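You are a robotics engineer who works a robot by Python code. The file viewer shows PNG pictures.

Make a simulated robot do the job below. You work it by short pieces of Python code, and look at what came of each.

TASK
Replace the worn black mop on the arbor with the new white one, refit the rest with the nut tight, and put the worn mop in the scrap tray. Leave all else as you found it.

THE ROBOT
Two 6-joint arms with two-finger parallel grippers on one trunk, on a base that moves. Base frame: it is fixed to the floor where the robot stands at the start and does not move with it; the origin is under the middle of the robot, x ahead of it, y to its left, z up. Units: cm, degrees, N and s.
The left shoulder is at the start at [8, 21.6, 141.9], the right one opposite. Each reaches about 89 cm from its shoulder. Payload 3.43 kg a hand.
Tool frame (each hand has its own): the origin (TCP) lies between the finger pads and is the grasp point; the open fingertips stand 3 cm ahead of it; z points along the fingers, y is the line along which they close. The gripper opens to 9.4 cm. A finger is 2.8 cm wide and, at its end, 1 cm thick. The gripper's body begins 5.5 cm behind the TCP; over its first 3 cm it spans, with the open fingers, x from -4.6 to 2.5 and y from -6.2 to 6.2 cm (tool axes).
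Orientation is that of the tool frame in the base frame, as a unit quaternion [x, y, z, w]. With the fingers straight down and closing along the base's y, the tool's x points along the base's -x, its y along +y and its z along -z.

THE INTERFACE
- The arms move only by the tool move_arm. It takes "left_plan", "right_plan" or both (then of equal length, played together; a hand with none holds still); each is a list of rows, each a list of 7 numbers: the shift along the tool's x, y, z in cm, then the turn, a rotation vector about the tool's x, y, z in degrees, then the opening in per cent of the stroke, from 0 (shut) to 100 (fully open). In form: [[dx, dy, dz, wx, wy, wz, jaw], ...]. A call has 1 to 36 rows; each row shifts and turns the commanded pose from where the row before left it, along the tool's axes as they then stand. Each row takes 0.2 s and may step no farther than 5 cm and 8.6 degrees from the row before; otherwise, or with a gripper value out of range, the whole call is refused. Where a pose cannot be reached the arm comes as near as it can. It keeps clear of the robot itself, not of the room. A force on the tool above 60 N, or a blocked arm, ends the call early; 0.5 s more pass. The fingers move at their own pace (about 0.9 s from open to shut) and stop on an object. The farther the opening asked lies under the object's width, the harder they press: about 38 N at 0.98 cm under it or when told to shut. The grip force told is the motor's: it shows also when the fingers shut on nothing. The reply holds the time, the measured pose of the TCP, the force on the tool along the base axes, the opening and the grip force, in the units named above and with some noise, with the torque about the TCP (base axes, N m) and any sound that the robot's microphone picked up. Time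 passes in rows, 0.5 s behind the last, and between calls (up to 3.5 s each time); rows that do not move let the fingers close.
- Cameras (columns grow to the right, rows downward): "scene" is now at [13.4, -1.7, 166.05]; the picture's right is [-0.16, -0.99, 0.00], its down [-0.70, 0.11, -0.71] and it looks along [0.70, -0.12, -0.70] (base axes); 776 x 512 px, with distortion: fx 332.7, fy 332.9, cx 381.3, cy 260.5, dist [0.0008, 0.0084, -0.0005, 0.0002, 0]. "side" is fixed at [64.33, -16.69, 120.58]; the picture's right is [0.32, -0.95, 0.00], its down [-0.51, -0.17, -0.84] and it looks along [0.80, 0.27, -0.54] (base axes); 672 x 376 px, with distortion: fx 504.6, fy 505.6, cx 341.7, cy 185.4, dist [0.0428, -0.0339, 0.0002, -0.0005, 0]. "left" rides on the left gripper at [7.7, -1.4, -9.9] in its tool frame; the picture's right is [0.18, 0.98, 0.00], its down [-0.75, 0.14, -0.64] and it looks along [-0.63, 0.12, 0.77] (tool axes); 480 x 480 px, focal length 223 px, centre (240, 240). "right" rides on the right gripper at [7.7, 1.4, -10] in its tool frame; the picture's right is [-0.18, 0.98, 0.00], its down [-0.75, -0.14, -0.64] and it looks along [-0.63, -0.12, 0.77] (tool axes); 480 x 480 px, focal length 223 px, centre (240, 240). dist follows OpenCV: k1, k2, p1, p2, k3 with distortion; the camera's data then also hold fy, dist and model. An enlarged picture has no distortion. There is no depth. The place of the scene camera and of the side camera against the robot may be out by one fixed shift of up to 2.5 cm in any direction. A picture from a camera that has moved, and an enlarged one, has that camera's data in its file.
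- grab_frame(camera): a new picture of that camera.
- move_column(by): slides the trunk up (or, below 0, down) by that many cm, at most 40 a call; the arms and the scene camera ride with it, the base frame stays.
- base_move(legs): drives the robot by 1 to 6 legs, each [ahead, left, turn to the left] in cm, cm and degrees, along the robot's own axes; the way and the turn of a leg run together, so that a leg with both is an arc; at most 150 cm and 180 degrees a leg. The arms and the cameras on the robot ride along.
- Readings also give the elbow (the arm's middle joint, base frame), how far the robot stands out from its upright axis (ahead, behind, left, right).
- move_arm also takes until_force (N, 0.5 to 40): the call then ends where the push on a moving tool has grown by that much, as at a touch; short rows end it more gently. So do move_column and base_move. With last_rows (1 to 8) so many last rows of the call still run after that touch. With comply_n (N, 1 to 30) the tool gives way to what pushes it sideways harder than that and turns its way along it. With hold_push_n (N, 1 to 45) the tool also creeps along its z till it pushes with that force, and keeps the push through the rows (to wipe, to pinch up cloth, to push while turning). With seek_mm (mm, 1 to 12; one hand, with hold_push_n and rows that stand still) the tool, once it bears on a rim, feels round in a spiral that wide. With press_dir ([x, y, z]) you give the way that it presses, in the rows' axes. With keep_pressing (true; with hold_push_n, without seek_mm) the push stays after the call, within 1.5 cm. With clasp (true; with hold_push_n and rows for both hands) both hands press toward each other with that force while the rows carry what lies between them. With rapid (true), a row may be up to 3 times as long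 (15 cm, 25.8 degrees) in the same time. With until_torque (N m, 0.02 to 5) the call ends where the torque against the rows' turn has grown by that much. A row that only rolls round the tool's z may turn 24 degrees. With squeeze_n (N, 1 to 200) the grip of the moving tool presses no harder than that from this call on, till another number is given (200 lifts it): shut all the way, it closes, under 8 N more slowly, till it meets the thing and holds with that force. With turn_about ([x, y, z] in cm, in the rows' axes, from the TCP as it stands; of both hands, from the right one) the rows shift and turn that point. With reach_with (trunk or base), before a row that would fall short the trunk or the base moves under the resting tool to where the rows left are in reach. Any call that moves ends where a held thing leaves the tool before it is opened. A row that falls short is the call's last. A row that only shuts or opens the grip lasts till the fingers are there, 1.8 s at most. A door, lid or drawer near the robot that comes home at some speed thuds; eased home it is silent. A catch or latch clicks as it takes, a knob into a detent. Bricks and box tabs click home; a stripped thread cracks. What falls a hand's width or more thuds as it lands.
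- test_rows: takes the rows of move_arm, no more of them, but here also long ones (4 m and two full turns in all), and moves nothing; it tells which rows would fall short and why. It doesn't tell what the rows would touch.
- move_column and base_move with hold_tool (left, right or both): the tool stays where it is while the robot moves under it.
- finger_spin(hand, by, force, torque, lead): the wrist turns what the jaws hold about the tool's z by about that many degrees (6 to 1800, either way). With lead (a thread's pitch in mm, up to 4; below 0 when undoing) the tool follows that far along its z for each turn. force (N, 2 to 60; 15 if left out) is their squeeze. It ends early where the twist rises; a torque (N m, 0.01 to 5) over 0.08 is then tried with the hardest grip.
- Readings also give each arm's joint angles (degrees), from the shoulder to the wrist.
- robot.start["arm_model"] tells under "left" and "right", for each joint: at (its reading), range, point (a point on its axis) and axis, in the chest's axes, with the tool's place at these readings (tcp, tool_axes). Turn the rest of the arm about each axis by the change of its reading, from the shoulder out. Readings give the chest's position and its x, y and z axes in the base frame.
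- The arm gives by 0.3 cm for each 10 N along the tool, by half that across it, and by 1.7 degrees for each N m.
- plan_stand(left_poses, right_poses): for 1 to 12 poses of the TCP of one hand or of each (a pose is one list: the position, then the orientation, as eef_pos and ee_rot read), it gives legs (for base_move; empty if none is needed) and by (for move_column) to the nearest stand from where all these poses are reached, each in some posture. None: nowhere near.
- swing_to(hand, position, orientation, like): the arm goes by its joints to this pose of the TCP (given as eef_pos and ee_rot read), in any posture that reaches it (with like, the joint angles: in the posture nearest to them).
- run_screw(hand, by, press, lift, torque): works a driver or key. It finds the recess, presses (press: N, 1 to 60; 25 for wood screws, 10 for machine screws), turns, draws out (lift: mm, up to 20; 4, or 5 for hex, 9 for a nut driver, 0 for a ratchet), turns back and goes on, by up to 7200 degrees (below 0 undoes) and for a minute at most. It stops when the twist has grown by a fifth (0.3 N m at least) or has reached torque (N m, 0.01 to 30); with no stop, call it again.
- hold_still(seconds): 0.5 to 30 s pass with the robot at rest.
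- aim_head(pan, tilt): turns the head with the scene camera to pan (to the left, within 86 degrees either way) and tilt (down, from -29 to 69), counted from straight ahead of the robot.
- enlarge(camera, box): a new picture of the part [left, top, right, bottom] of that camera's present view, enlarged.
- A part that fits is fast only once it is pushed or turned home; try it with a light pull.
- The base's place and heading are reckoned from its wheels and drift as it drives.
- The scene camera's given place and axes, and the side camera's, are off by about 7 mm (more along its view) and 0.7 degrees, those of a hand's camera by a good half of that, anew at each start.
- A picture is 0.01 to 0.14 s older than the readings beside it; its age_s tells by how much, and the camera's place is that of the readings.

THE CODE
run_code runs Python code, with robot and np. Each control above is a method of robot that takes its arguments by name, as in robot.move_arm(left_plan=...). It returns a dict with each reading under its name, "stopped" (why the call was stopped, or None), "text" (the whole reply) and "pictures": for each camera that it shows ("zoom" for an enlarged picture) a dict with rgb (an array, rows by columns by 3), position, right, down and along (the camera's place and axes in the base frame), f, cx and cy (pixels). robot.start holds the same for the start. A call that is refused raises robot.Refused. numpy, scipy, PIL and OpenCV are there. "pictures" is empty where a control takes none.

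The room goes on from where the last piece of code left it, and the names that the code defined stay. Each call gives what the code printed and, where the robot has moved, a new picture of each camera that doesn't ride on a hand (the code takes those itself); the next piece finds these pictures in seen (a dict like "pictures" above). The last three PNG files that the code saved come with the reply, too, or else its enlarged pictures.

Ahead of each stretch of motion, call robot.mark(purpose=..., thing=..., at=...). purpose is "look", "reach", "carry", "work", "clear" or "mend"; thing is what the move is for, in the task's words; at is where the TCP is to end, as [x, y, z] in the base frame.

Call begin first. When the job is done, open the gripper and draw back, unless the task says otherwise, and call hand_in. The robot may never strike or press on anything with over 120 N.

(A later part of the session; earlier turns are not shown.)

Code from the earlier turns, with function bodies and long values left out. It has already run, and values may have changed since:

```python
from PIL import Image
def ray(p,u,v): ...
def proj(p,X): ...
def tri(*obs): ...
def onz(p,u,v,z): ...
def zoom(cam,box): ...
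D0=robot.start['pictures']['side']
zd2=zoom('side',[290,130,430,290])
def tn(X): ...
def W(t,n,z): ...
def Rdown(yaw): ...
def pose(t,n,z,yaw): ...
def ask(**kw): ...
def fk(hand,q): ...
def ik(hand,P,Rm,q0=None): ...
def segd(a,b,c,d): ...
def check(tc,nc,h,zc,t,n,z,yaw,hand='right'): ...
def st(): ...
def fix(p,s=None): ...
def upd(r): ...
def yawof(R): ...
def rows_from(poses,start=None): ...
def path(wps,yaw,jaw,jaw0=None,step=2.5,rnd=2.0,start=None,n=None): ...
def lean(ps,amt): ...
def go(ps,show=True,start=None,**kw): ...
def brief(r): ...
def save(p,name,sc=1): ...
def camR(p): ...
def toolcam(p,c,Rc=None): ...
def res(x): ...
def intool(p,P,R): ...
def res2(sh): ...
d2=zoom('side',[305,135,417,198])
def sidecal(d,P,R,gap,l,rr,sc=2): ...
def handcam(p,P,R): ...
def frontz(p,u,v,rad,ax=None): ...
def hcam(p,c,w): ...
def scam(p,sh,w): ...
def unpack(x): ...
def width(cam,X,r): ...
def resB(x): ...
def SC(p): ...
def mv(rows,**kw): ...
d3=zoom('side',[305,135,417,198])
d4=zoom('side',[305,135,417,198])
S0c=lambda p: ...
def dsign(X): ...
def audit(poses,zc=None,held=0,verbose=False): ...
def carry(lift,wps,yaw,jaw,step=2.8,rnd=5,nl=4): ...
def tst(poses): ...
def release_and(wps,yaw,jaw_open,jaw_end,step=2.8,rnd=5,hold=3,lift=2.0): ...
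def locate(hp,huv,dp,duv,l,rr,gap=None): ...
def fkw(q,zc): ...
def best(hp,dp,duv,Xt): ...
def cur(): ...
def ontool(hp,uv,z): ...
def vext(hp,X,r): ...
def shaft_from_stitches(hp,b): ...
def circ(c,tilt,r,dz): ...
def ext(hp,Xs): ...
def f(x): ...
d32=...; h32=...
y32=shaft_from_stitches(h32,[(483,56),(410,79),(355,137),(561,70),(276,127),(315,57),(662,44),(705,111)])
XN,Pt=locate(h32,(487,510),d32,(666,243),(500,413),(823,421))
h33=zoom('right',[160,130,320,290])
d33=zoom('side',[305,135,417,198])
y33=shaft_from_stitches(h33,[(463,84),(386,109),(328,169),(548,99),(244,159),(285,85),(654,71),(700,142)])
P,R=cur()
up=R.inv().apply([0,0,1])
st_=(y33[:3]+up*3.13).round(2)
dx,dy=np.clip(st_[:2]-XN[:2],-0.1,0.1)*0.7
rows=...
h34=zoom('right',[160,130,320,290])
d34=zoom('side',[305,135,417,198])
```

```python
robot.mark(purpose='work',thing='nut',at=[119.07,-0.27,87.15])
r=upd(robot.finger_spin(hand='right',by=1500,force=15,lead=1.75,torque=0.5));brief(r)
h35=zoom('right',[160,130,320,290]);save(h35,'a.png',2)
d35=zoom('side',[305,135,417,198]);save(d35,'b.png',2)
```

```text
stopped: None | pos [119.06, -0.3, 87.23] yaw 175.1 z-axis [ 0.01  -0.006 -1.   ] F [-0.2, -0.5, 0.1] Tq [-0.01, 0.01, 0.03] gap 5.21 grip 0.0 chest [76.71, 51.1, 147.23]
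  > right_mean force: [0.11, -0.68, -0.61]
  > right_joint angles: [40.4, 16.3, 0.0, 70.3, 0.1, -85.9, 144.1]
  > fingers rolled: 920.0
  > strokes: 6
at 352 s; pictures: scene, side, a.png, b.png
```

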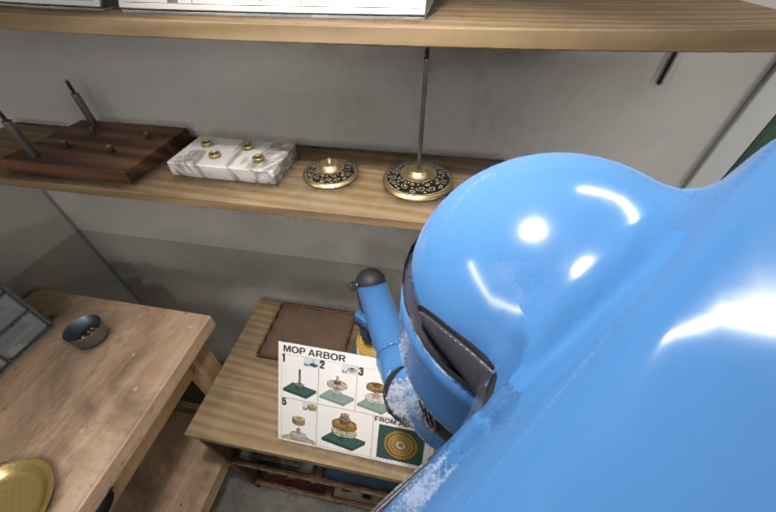

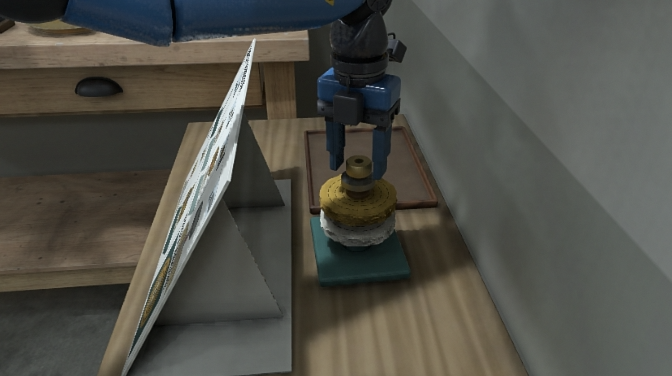

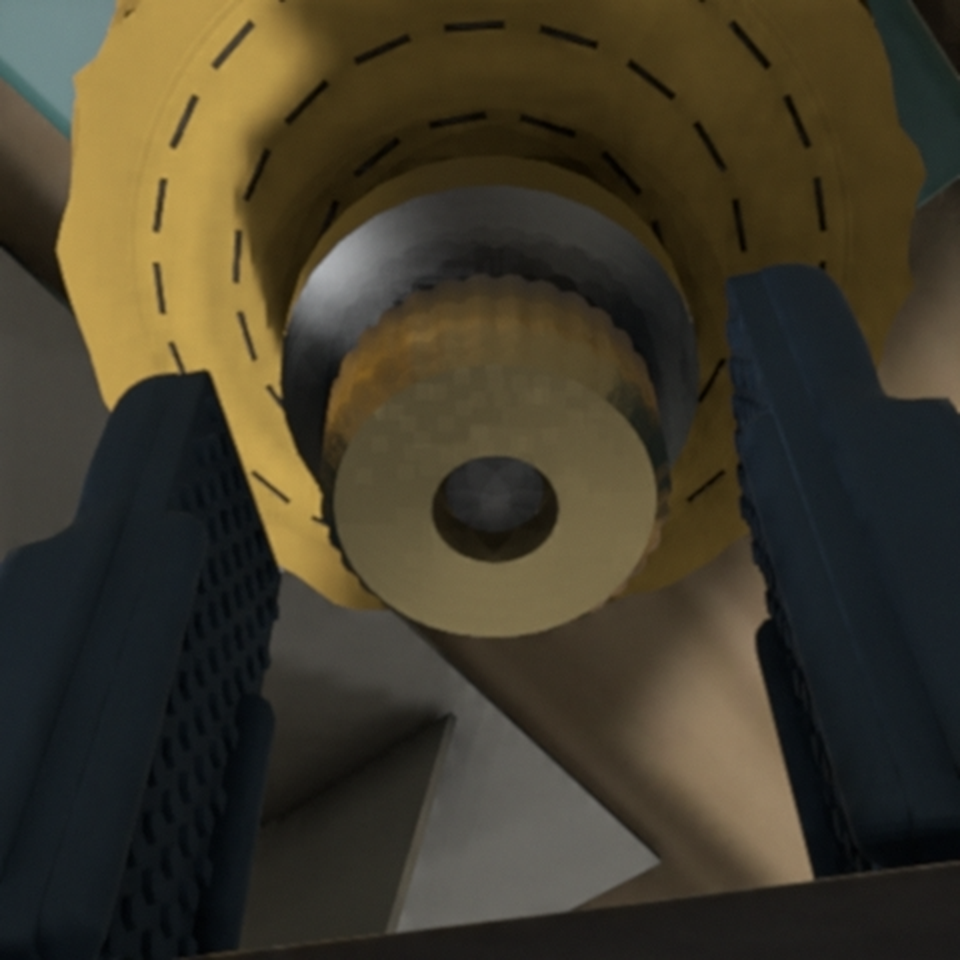

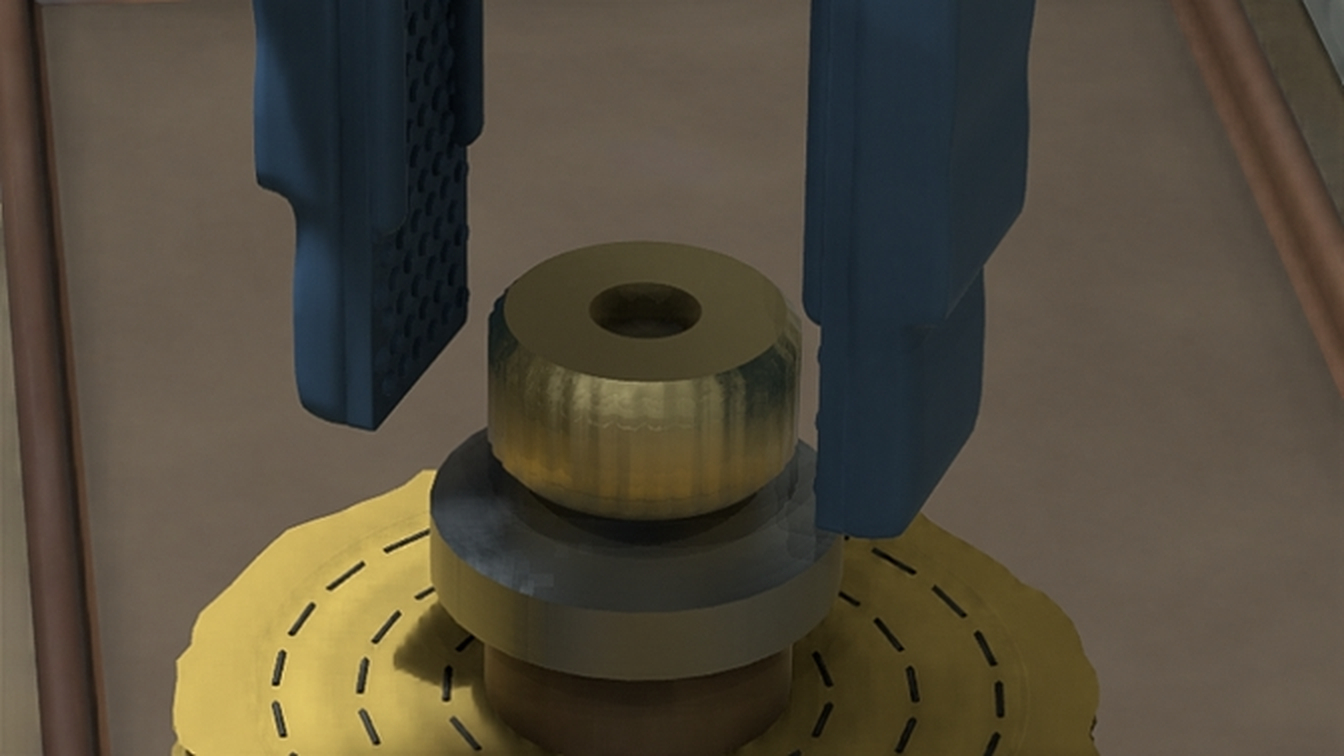

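```python
r=upd(robot.finger_spin(hand='right',by=620,force=15,lead=1.75,torque=0.5));brief(r)
h36=zoom('right',[160,130,320,290]);save(h36,'a.png',2)
d36=zoom('side',[305,135,417,198]);save(d36,'b.png',2)
```

```text
stopped: the twist at the wrist rose to the torque asked for | pos [119.14, -0.33, 87.08] yaw -134.0 z-axis [ 0.003  0.003 -1.   ] F [-0.6, -0.4, -0.6] Tq [-0.01, -0.01, -0.03] gap 5.23 grip 0.0 chest [76.72, 51.08, 147.23]
  > right_mean force: [-0.01, 0.08, 0.24]
  > right_joint angles: [40.4, 16.9, 0.0, 68.9, 0.2, -85.8, 93.3]
  > fingers rolled: 487.0
  > strokes: 5
  > stopped: the twist at the wrist rose to the torque asked for
at 401 s; pictures: scene, side, a.png, b.png
```

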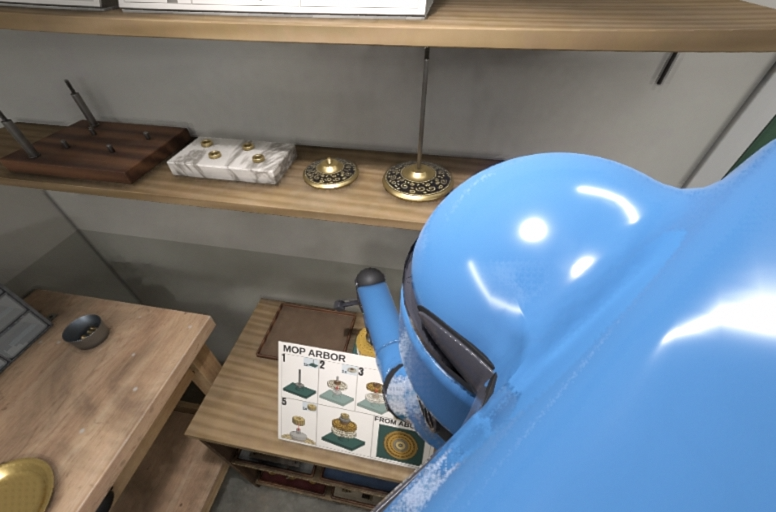

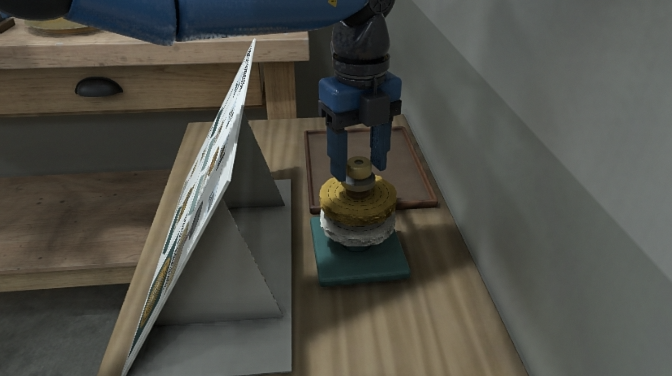

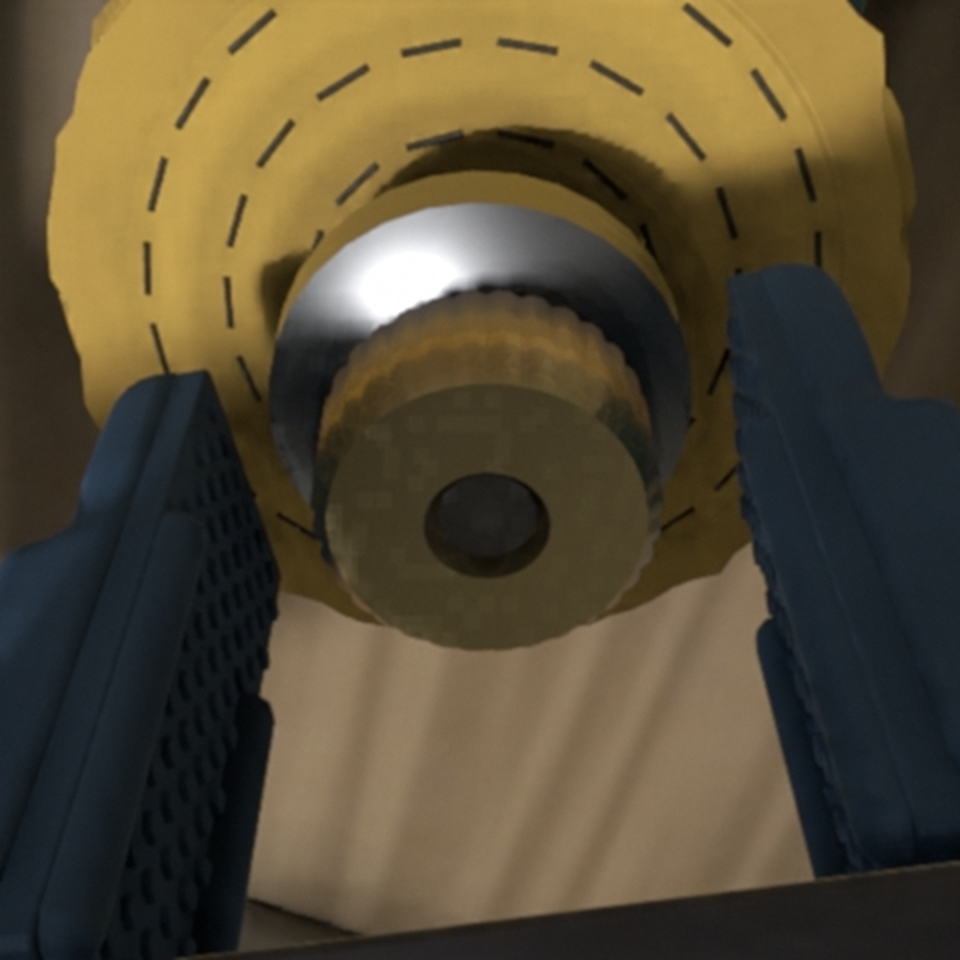

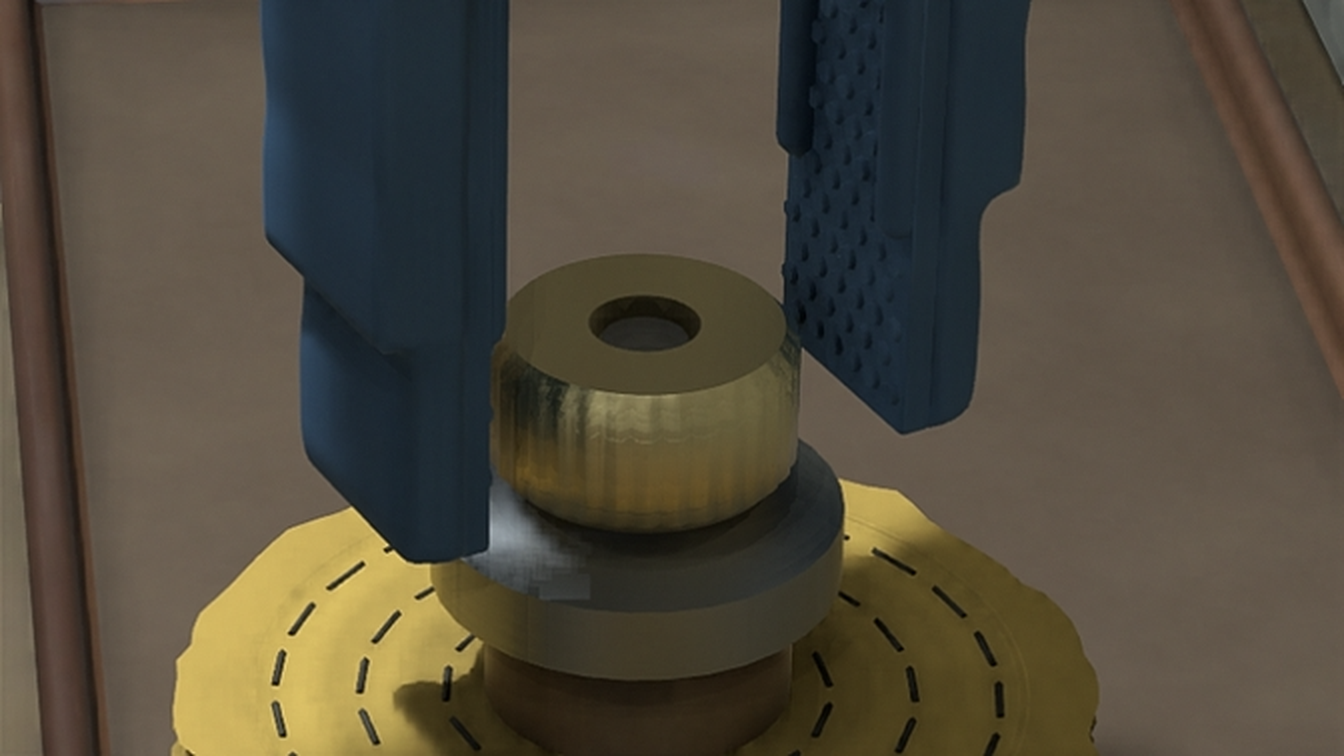

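```python
def edge(p,v0,v1):
    g=p['rgb'].astype(float).mean(2)[v0:v1,312:334].mean(1);d=np.abs(np.diff(g));k=d.argmax();w=d[max(0,k-2):k+3];return round(v0+max(0,k-2)+(w*np.arange(len(w))).sum()/w.sum(),2)
for nm,p_ in (('start',d2),('11 deg undone',d3),('371 undone',d4),('before last',d35),('now',d36)): print(nm,edge(p_,186,203))
p,R=cur()
a=[(p+[0,0,0.8],R,70),(p+[0,0,2.3],R,85)]
ps=a+path([p+[0,0,7.5],W(88,-48.5,96),W(75,-45,96)],-90,100,jaw0=90,start=a[-1][:2],rnd=4)
audit(ps);tt=tst(ps);print(tt)
```

```text
start 196.54
11 deg undone 196.45
371 undone 189.71
before last 189.77
now 196.67
n 22 max err 0.00 | min forearm 8.2 body 7.0 wall 9.1 | j1 max 87, elbow min 70, pitch min -105, roll 3..93
every row is in reach
at 401 s; pictures: scene, side
```

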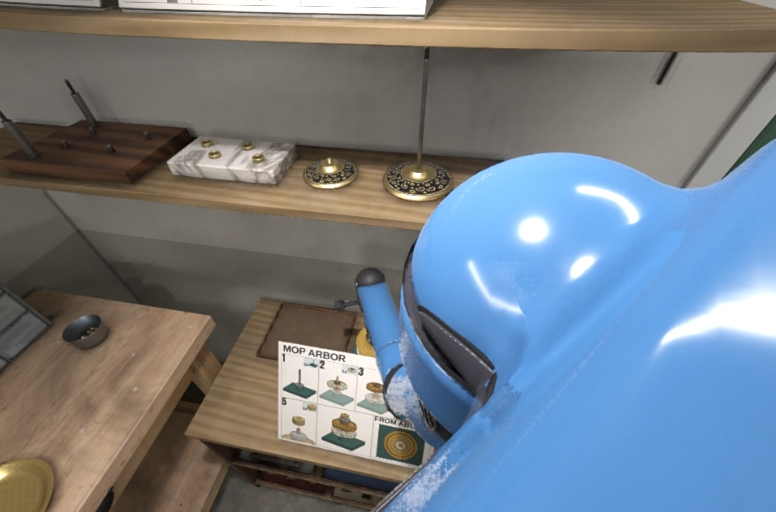

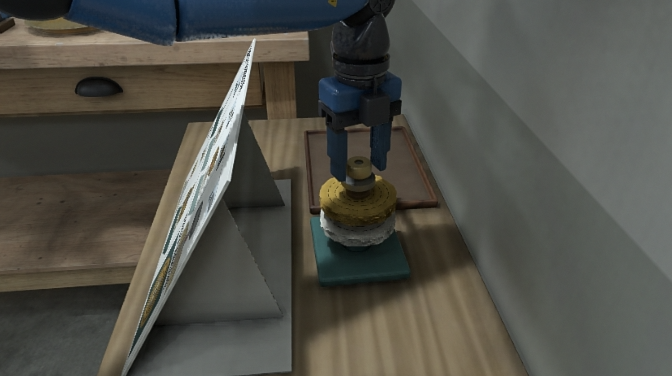

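```python
robot.mark(purpose='clear',thing='nut',at=list(W(75,-45,96).round(1)))
r=go(ps)
save(robot.grab_frame(camera='right')['pictures']['right'],'a.png',2)
f1=zoom('side',[290,130,430,290]);Image.fromarray(np.vstack([zd2['rgb'],f1['rgb']])).save('b.png')
Dn=robot.grab_frame(camera='side')['pictures']['side'];Image.fromarray(np.vstack([D0['rgb'],Dn['rgb']])).save('c.png')
```

```text
stopped: None | pos [86.91, -10.44, 96.11] yaw -90.1 z-axis [ 0.004 -0.001 -1.   ] F [0.7, -0.4, 0.7] Tq [-0.04, 0.02, -0.01] gap 9.41 grip 0.1 chest [76.69, 51.08, 147.23]
  > right_joint angles: [86.6, 7.2, 0.0, 98.3, 0.2, -105.3, 3.1]
  > right joints allow a turn about the tool's z of: [160.0, -170.0]
at 406 s; pictures: scene, side, a.png, b.png, c.png
```

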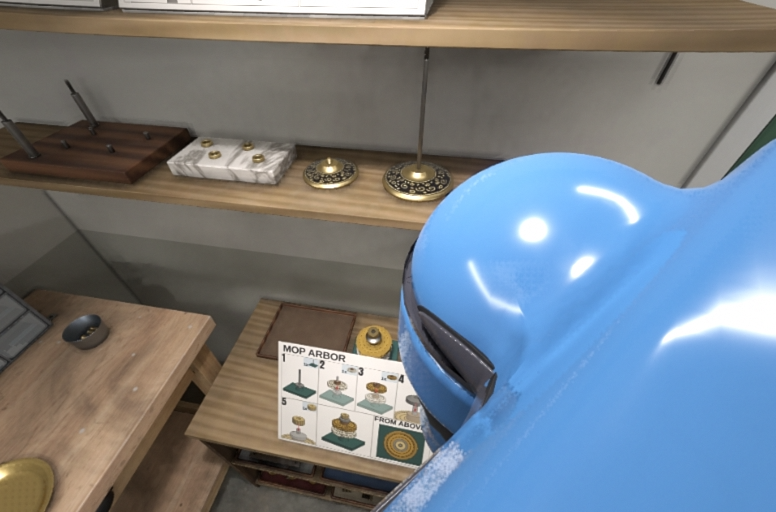

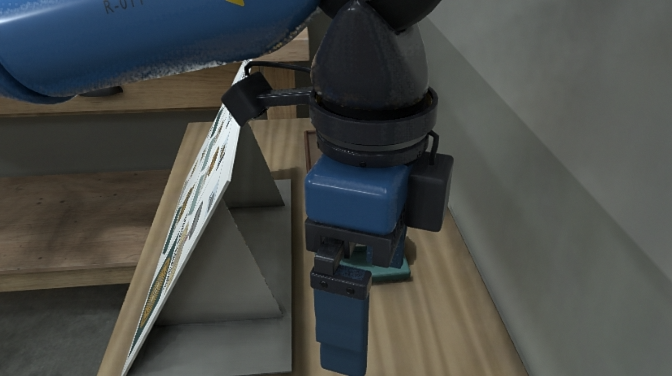

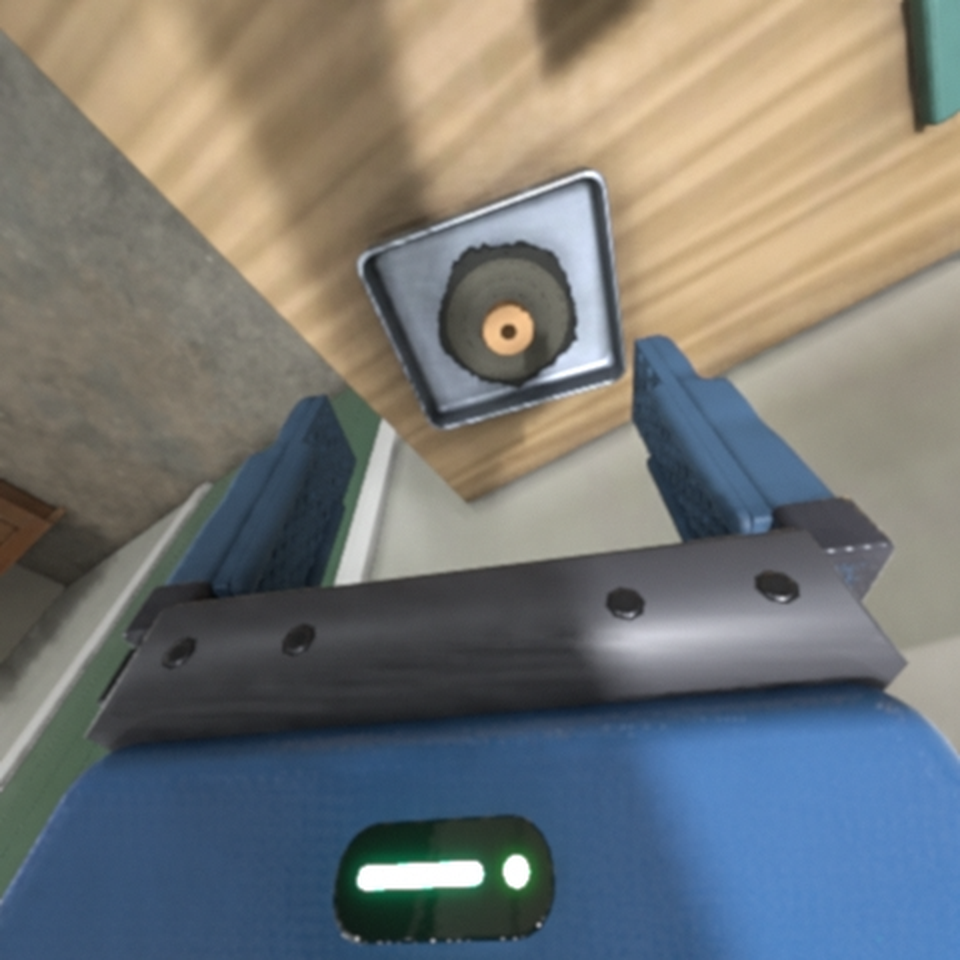

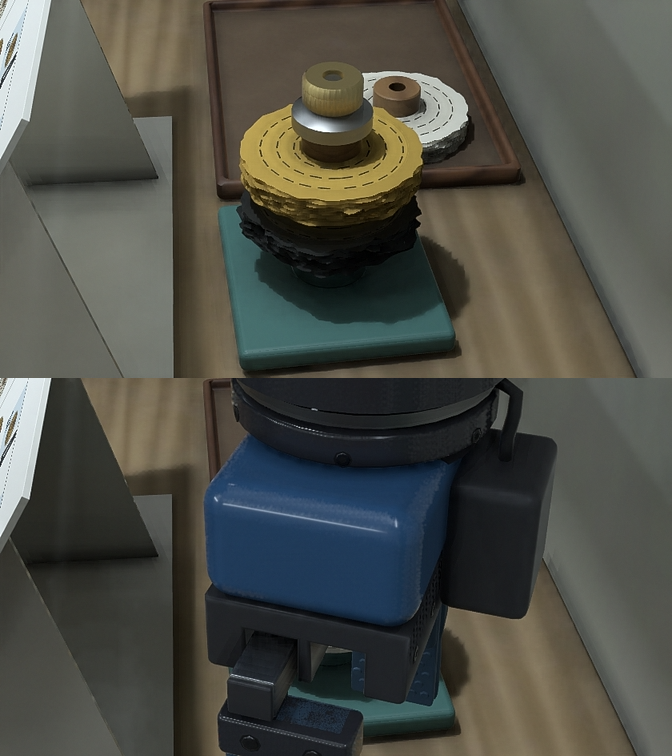

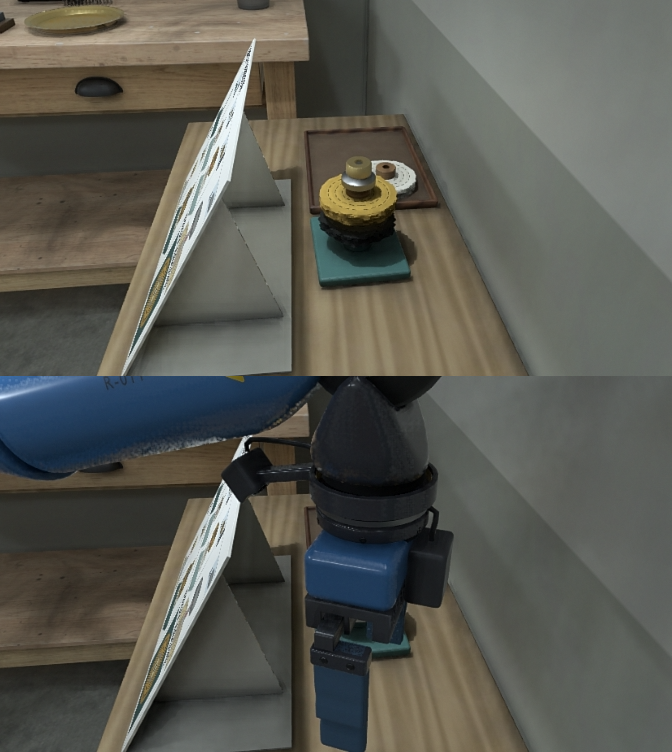

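```python
save(zoom('scene',[270,290,420,390]),'a.png',1.5)
```

```text
at 406 s; pictures: a.png
```

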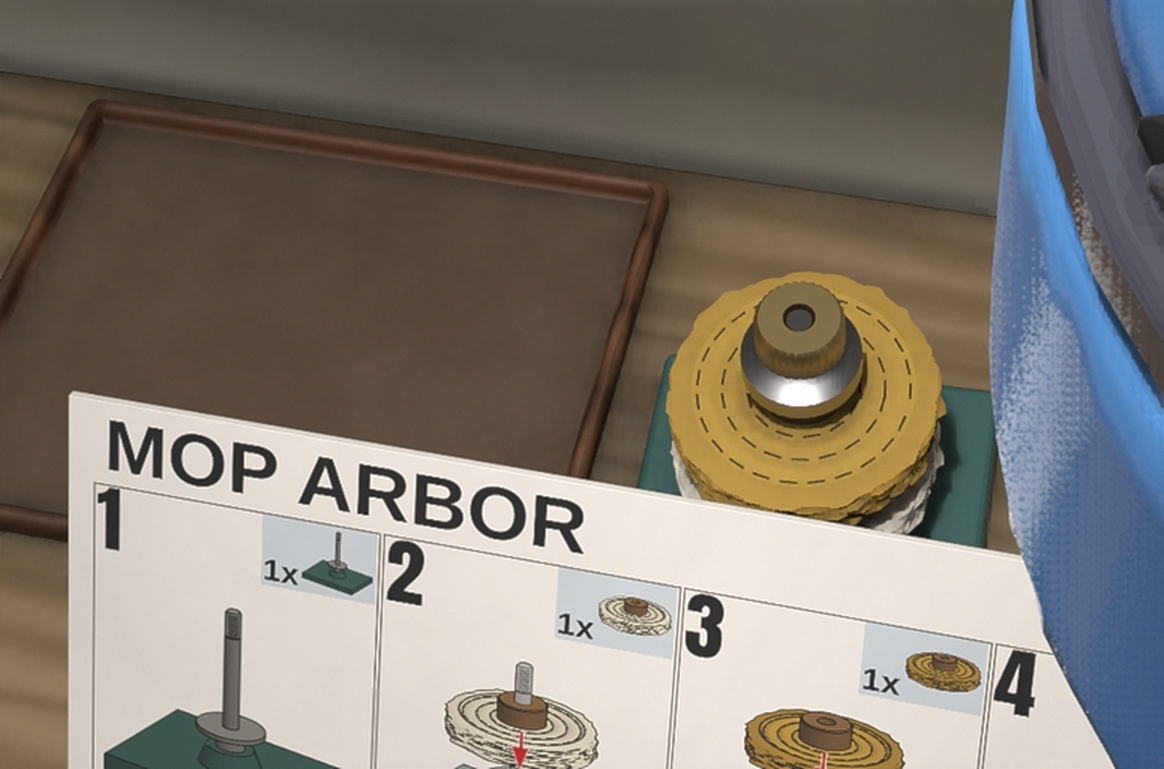

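Request:
hand_in()

```text
Handed in.
```

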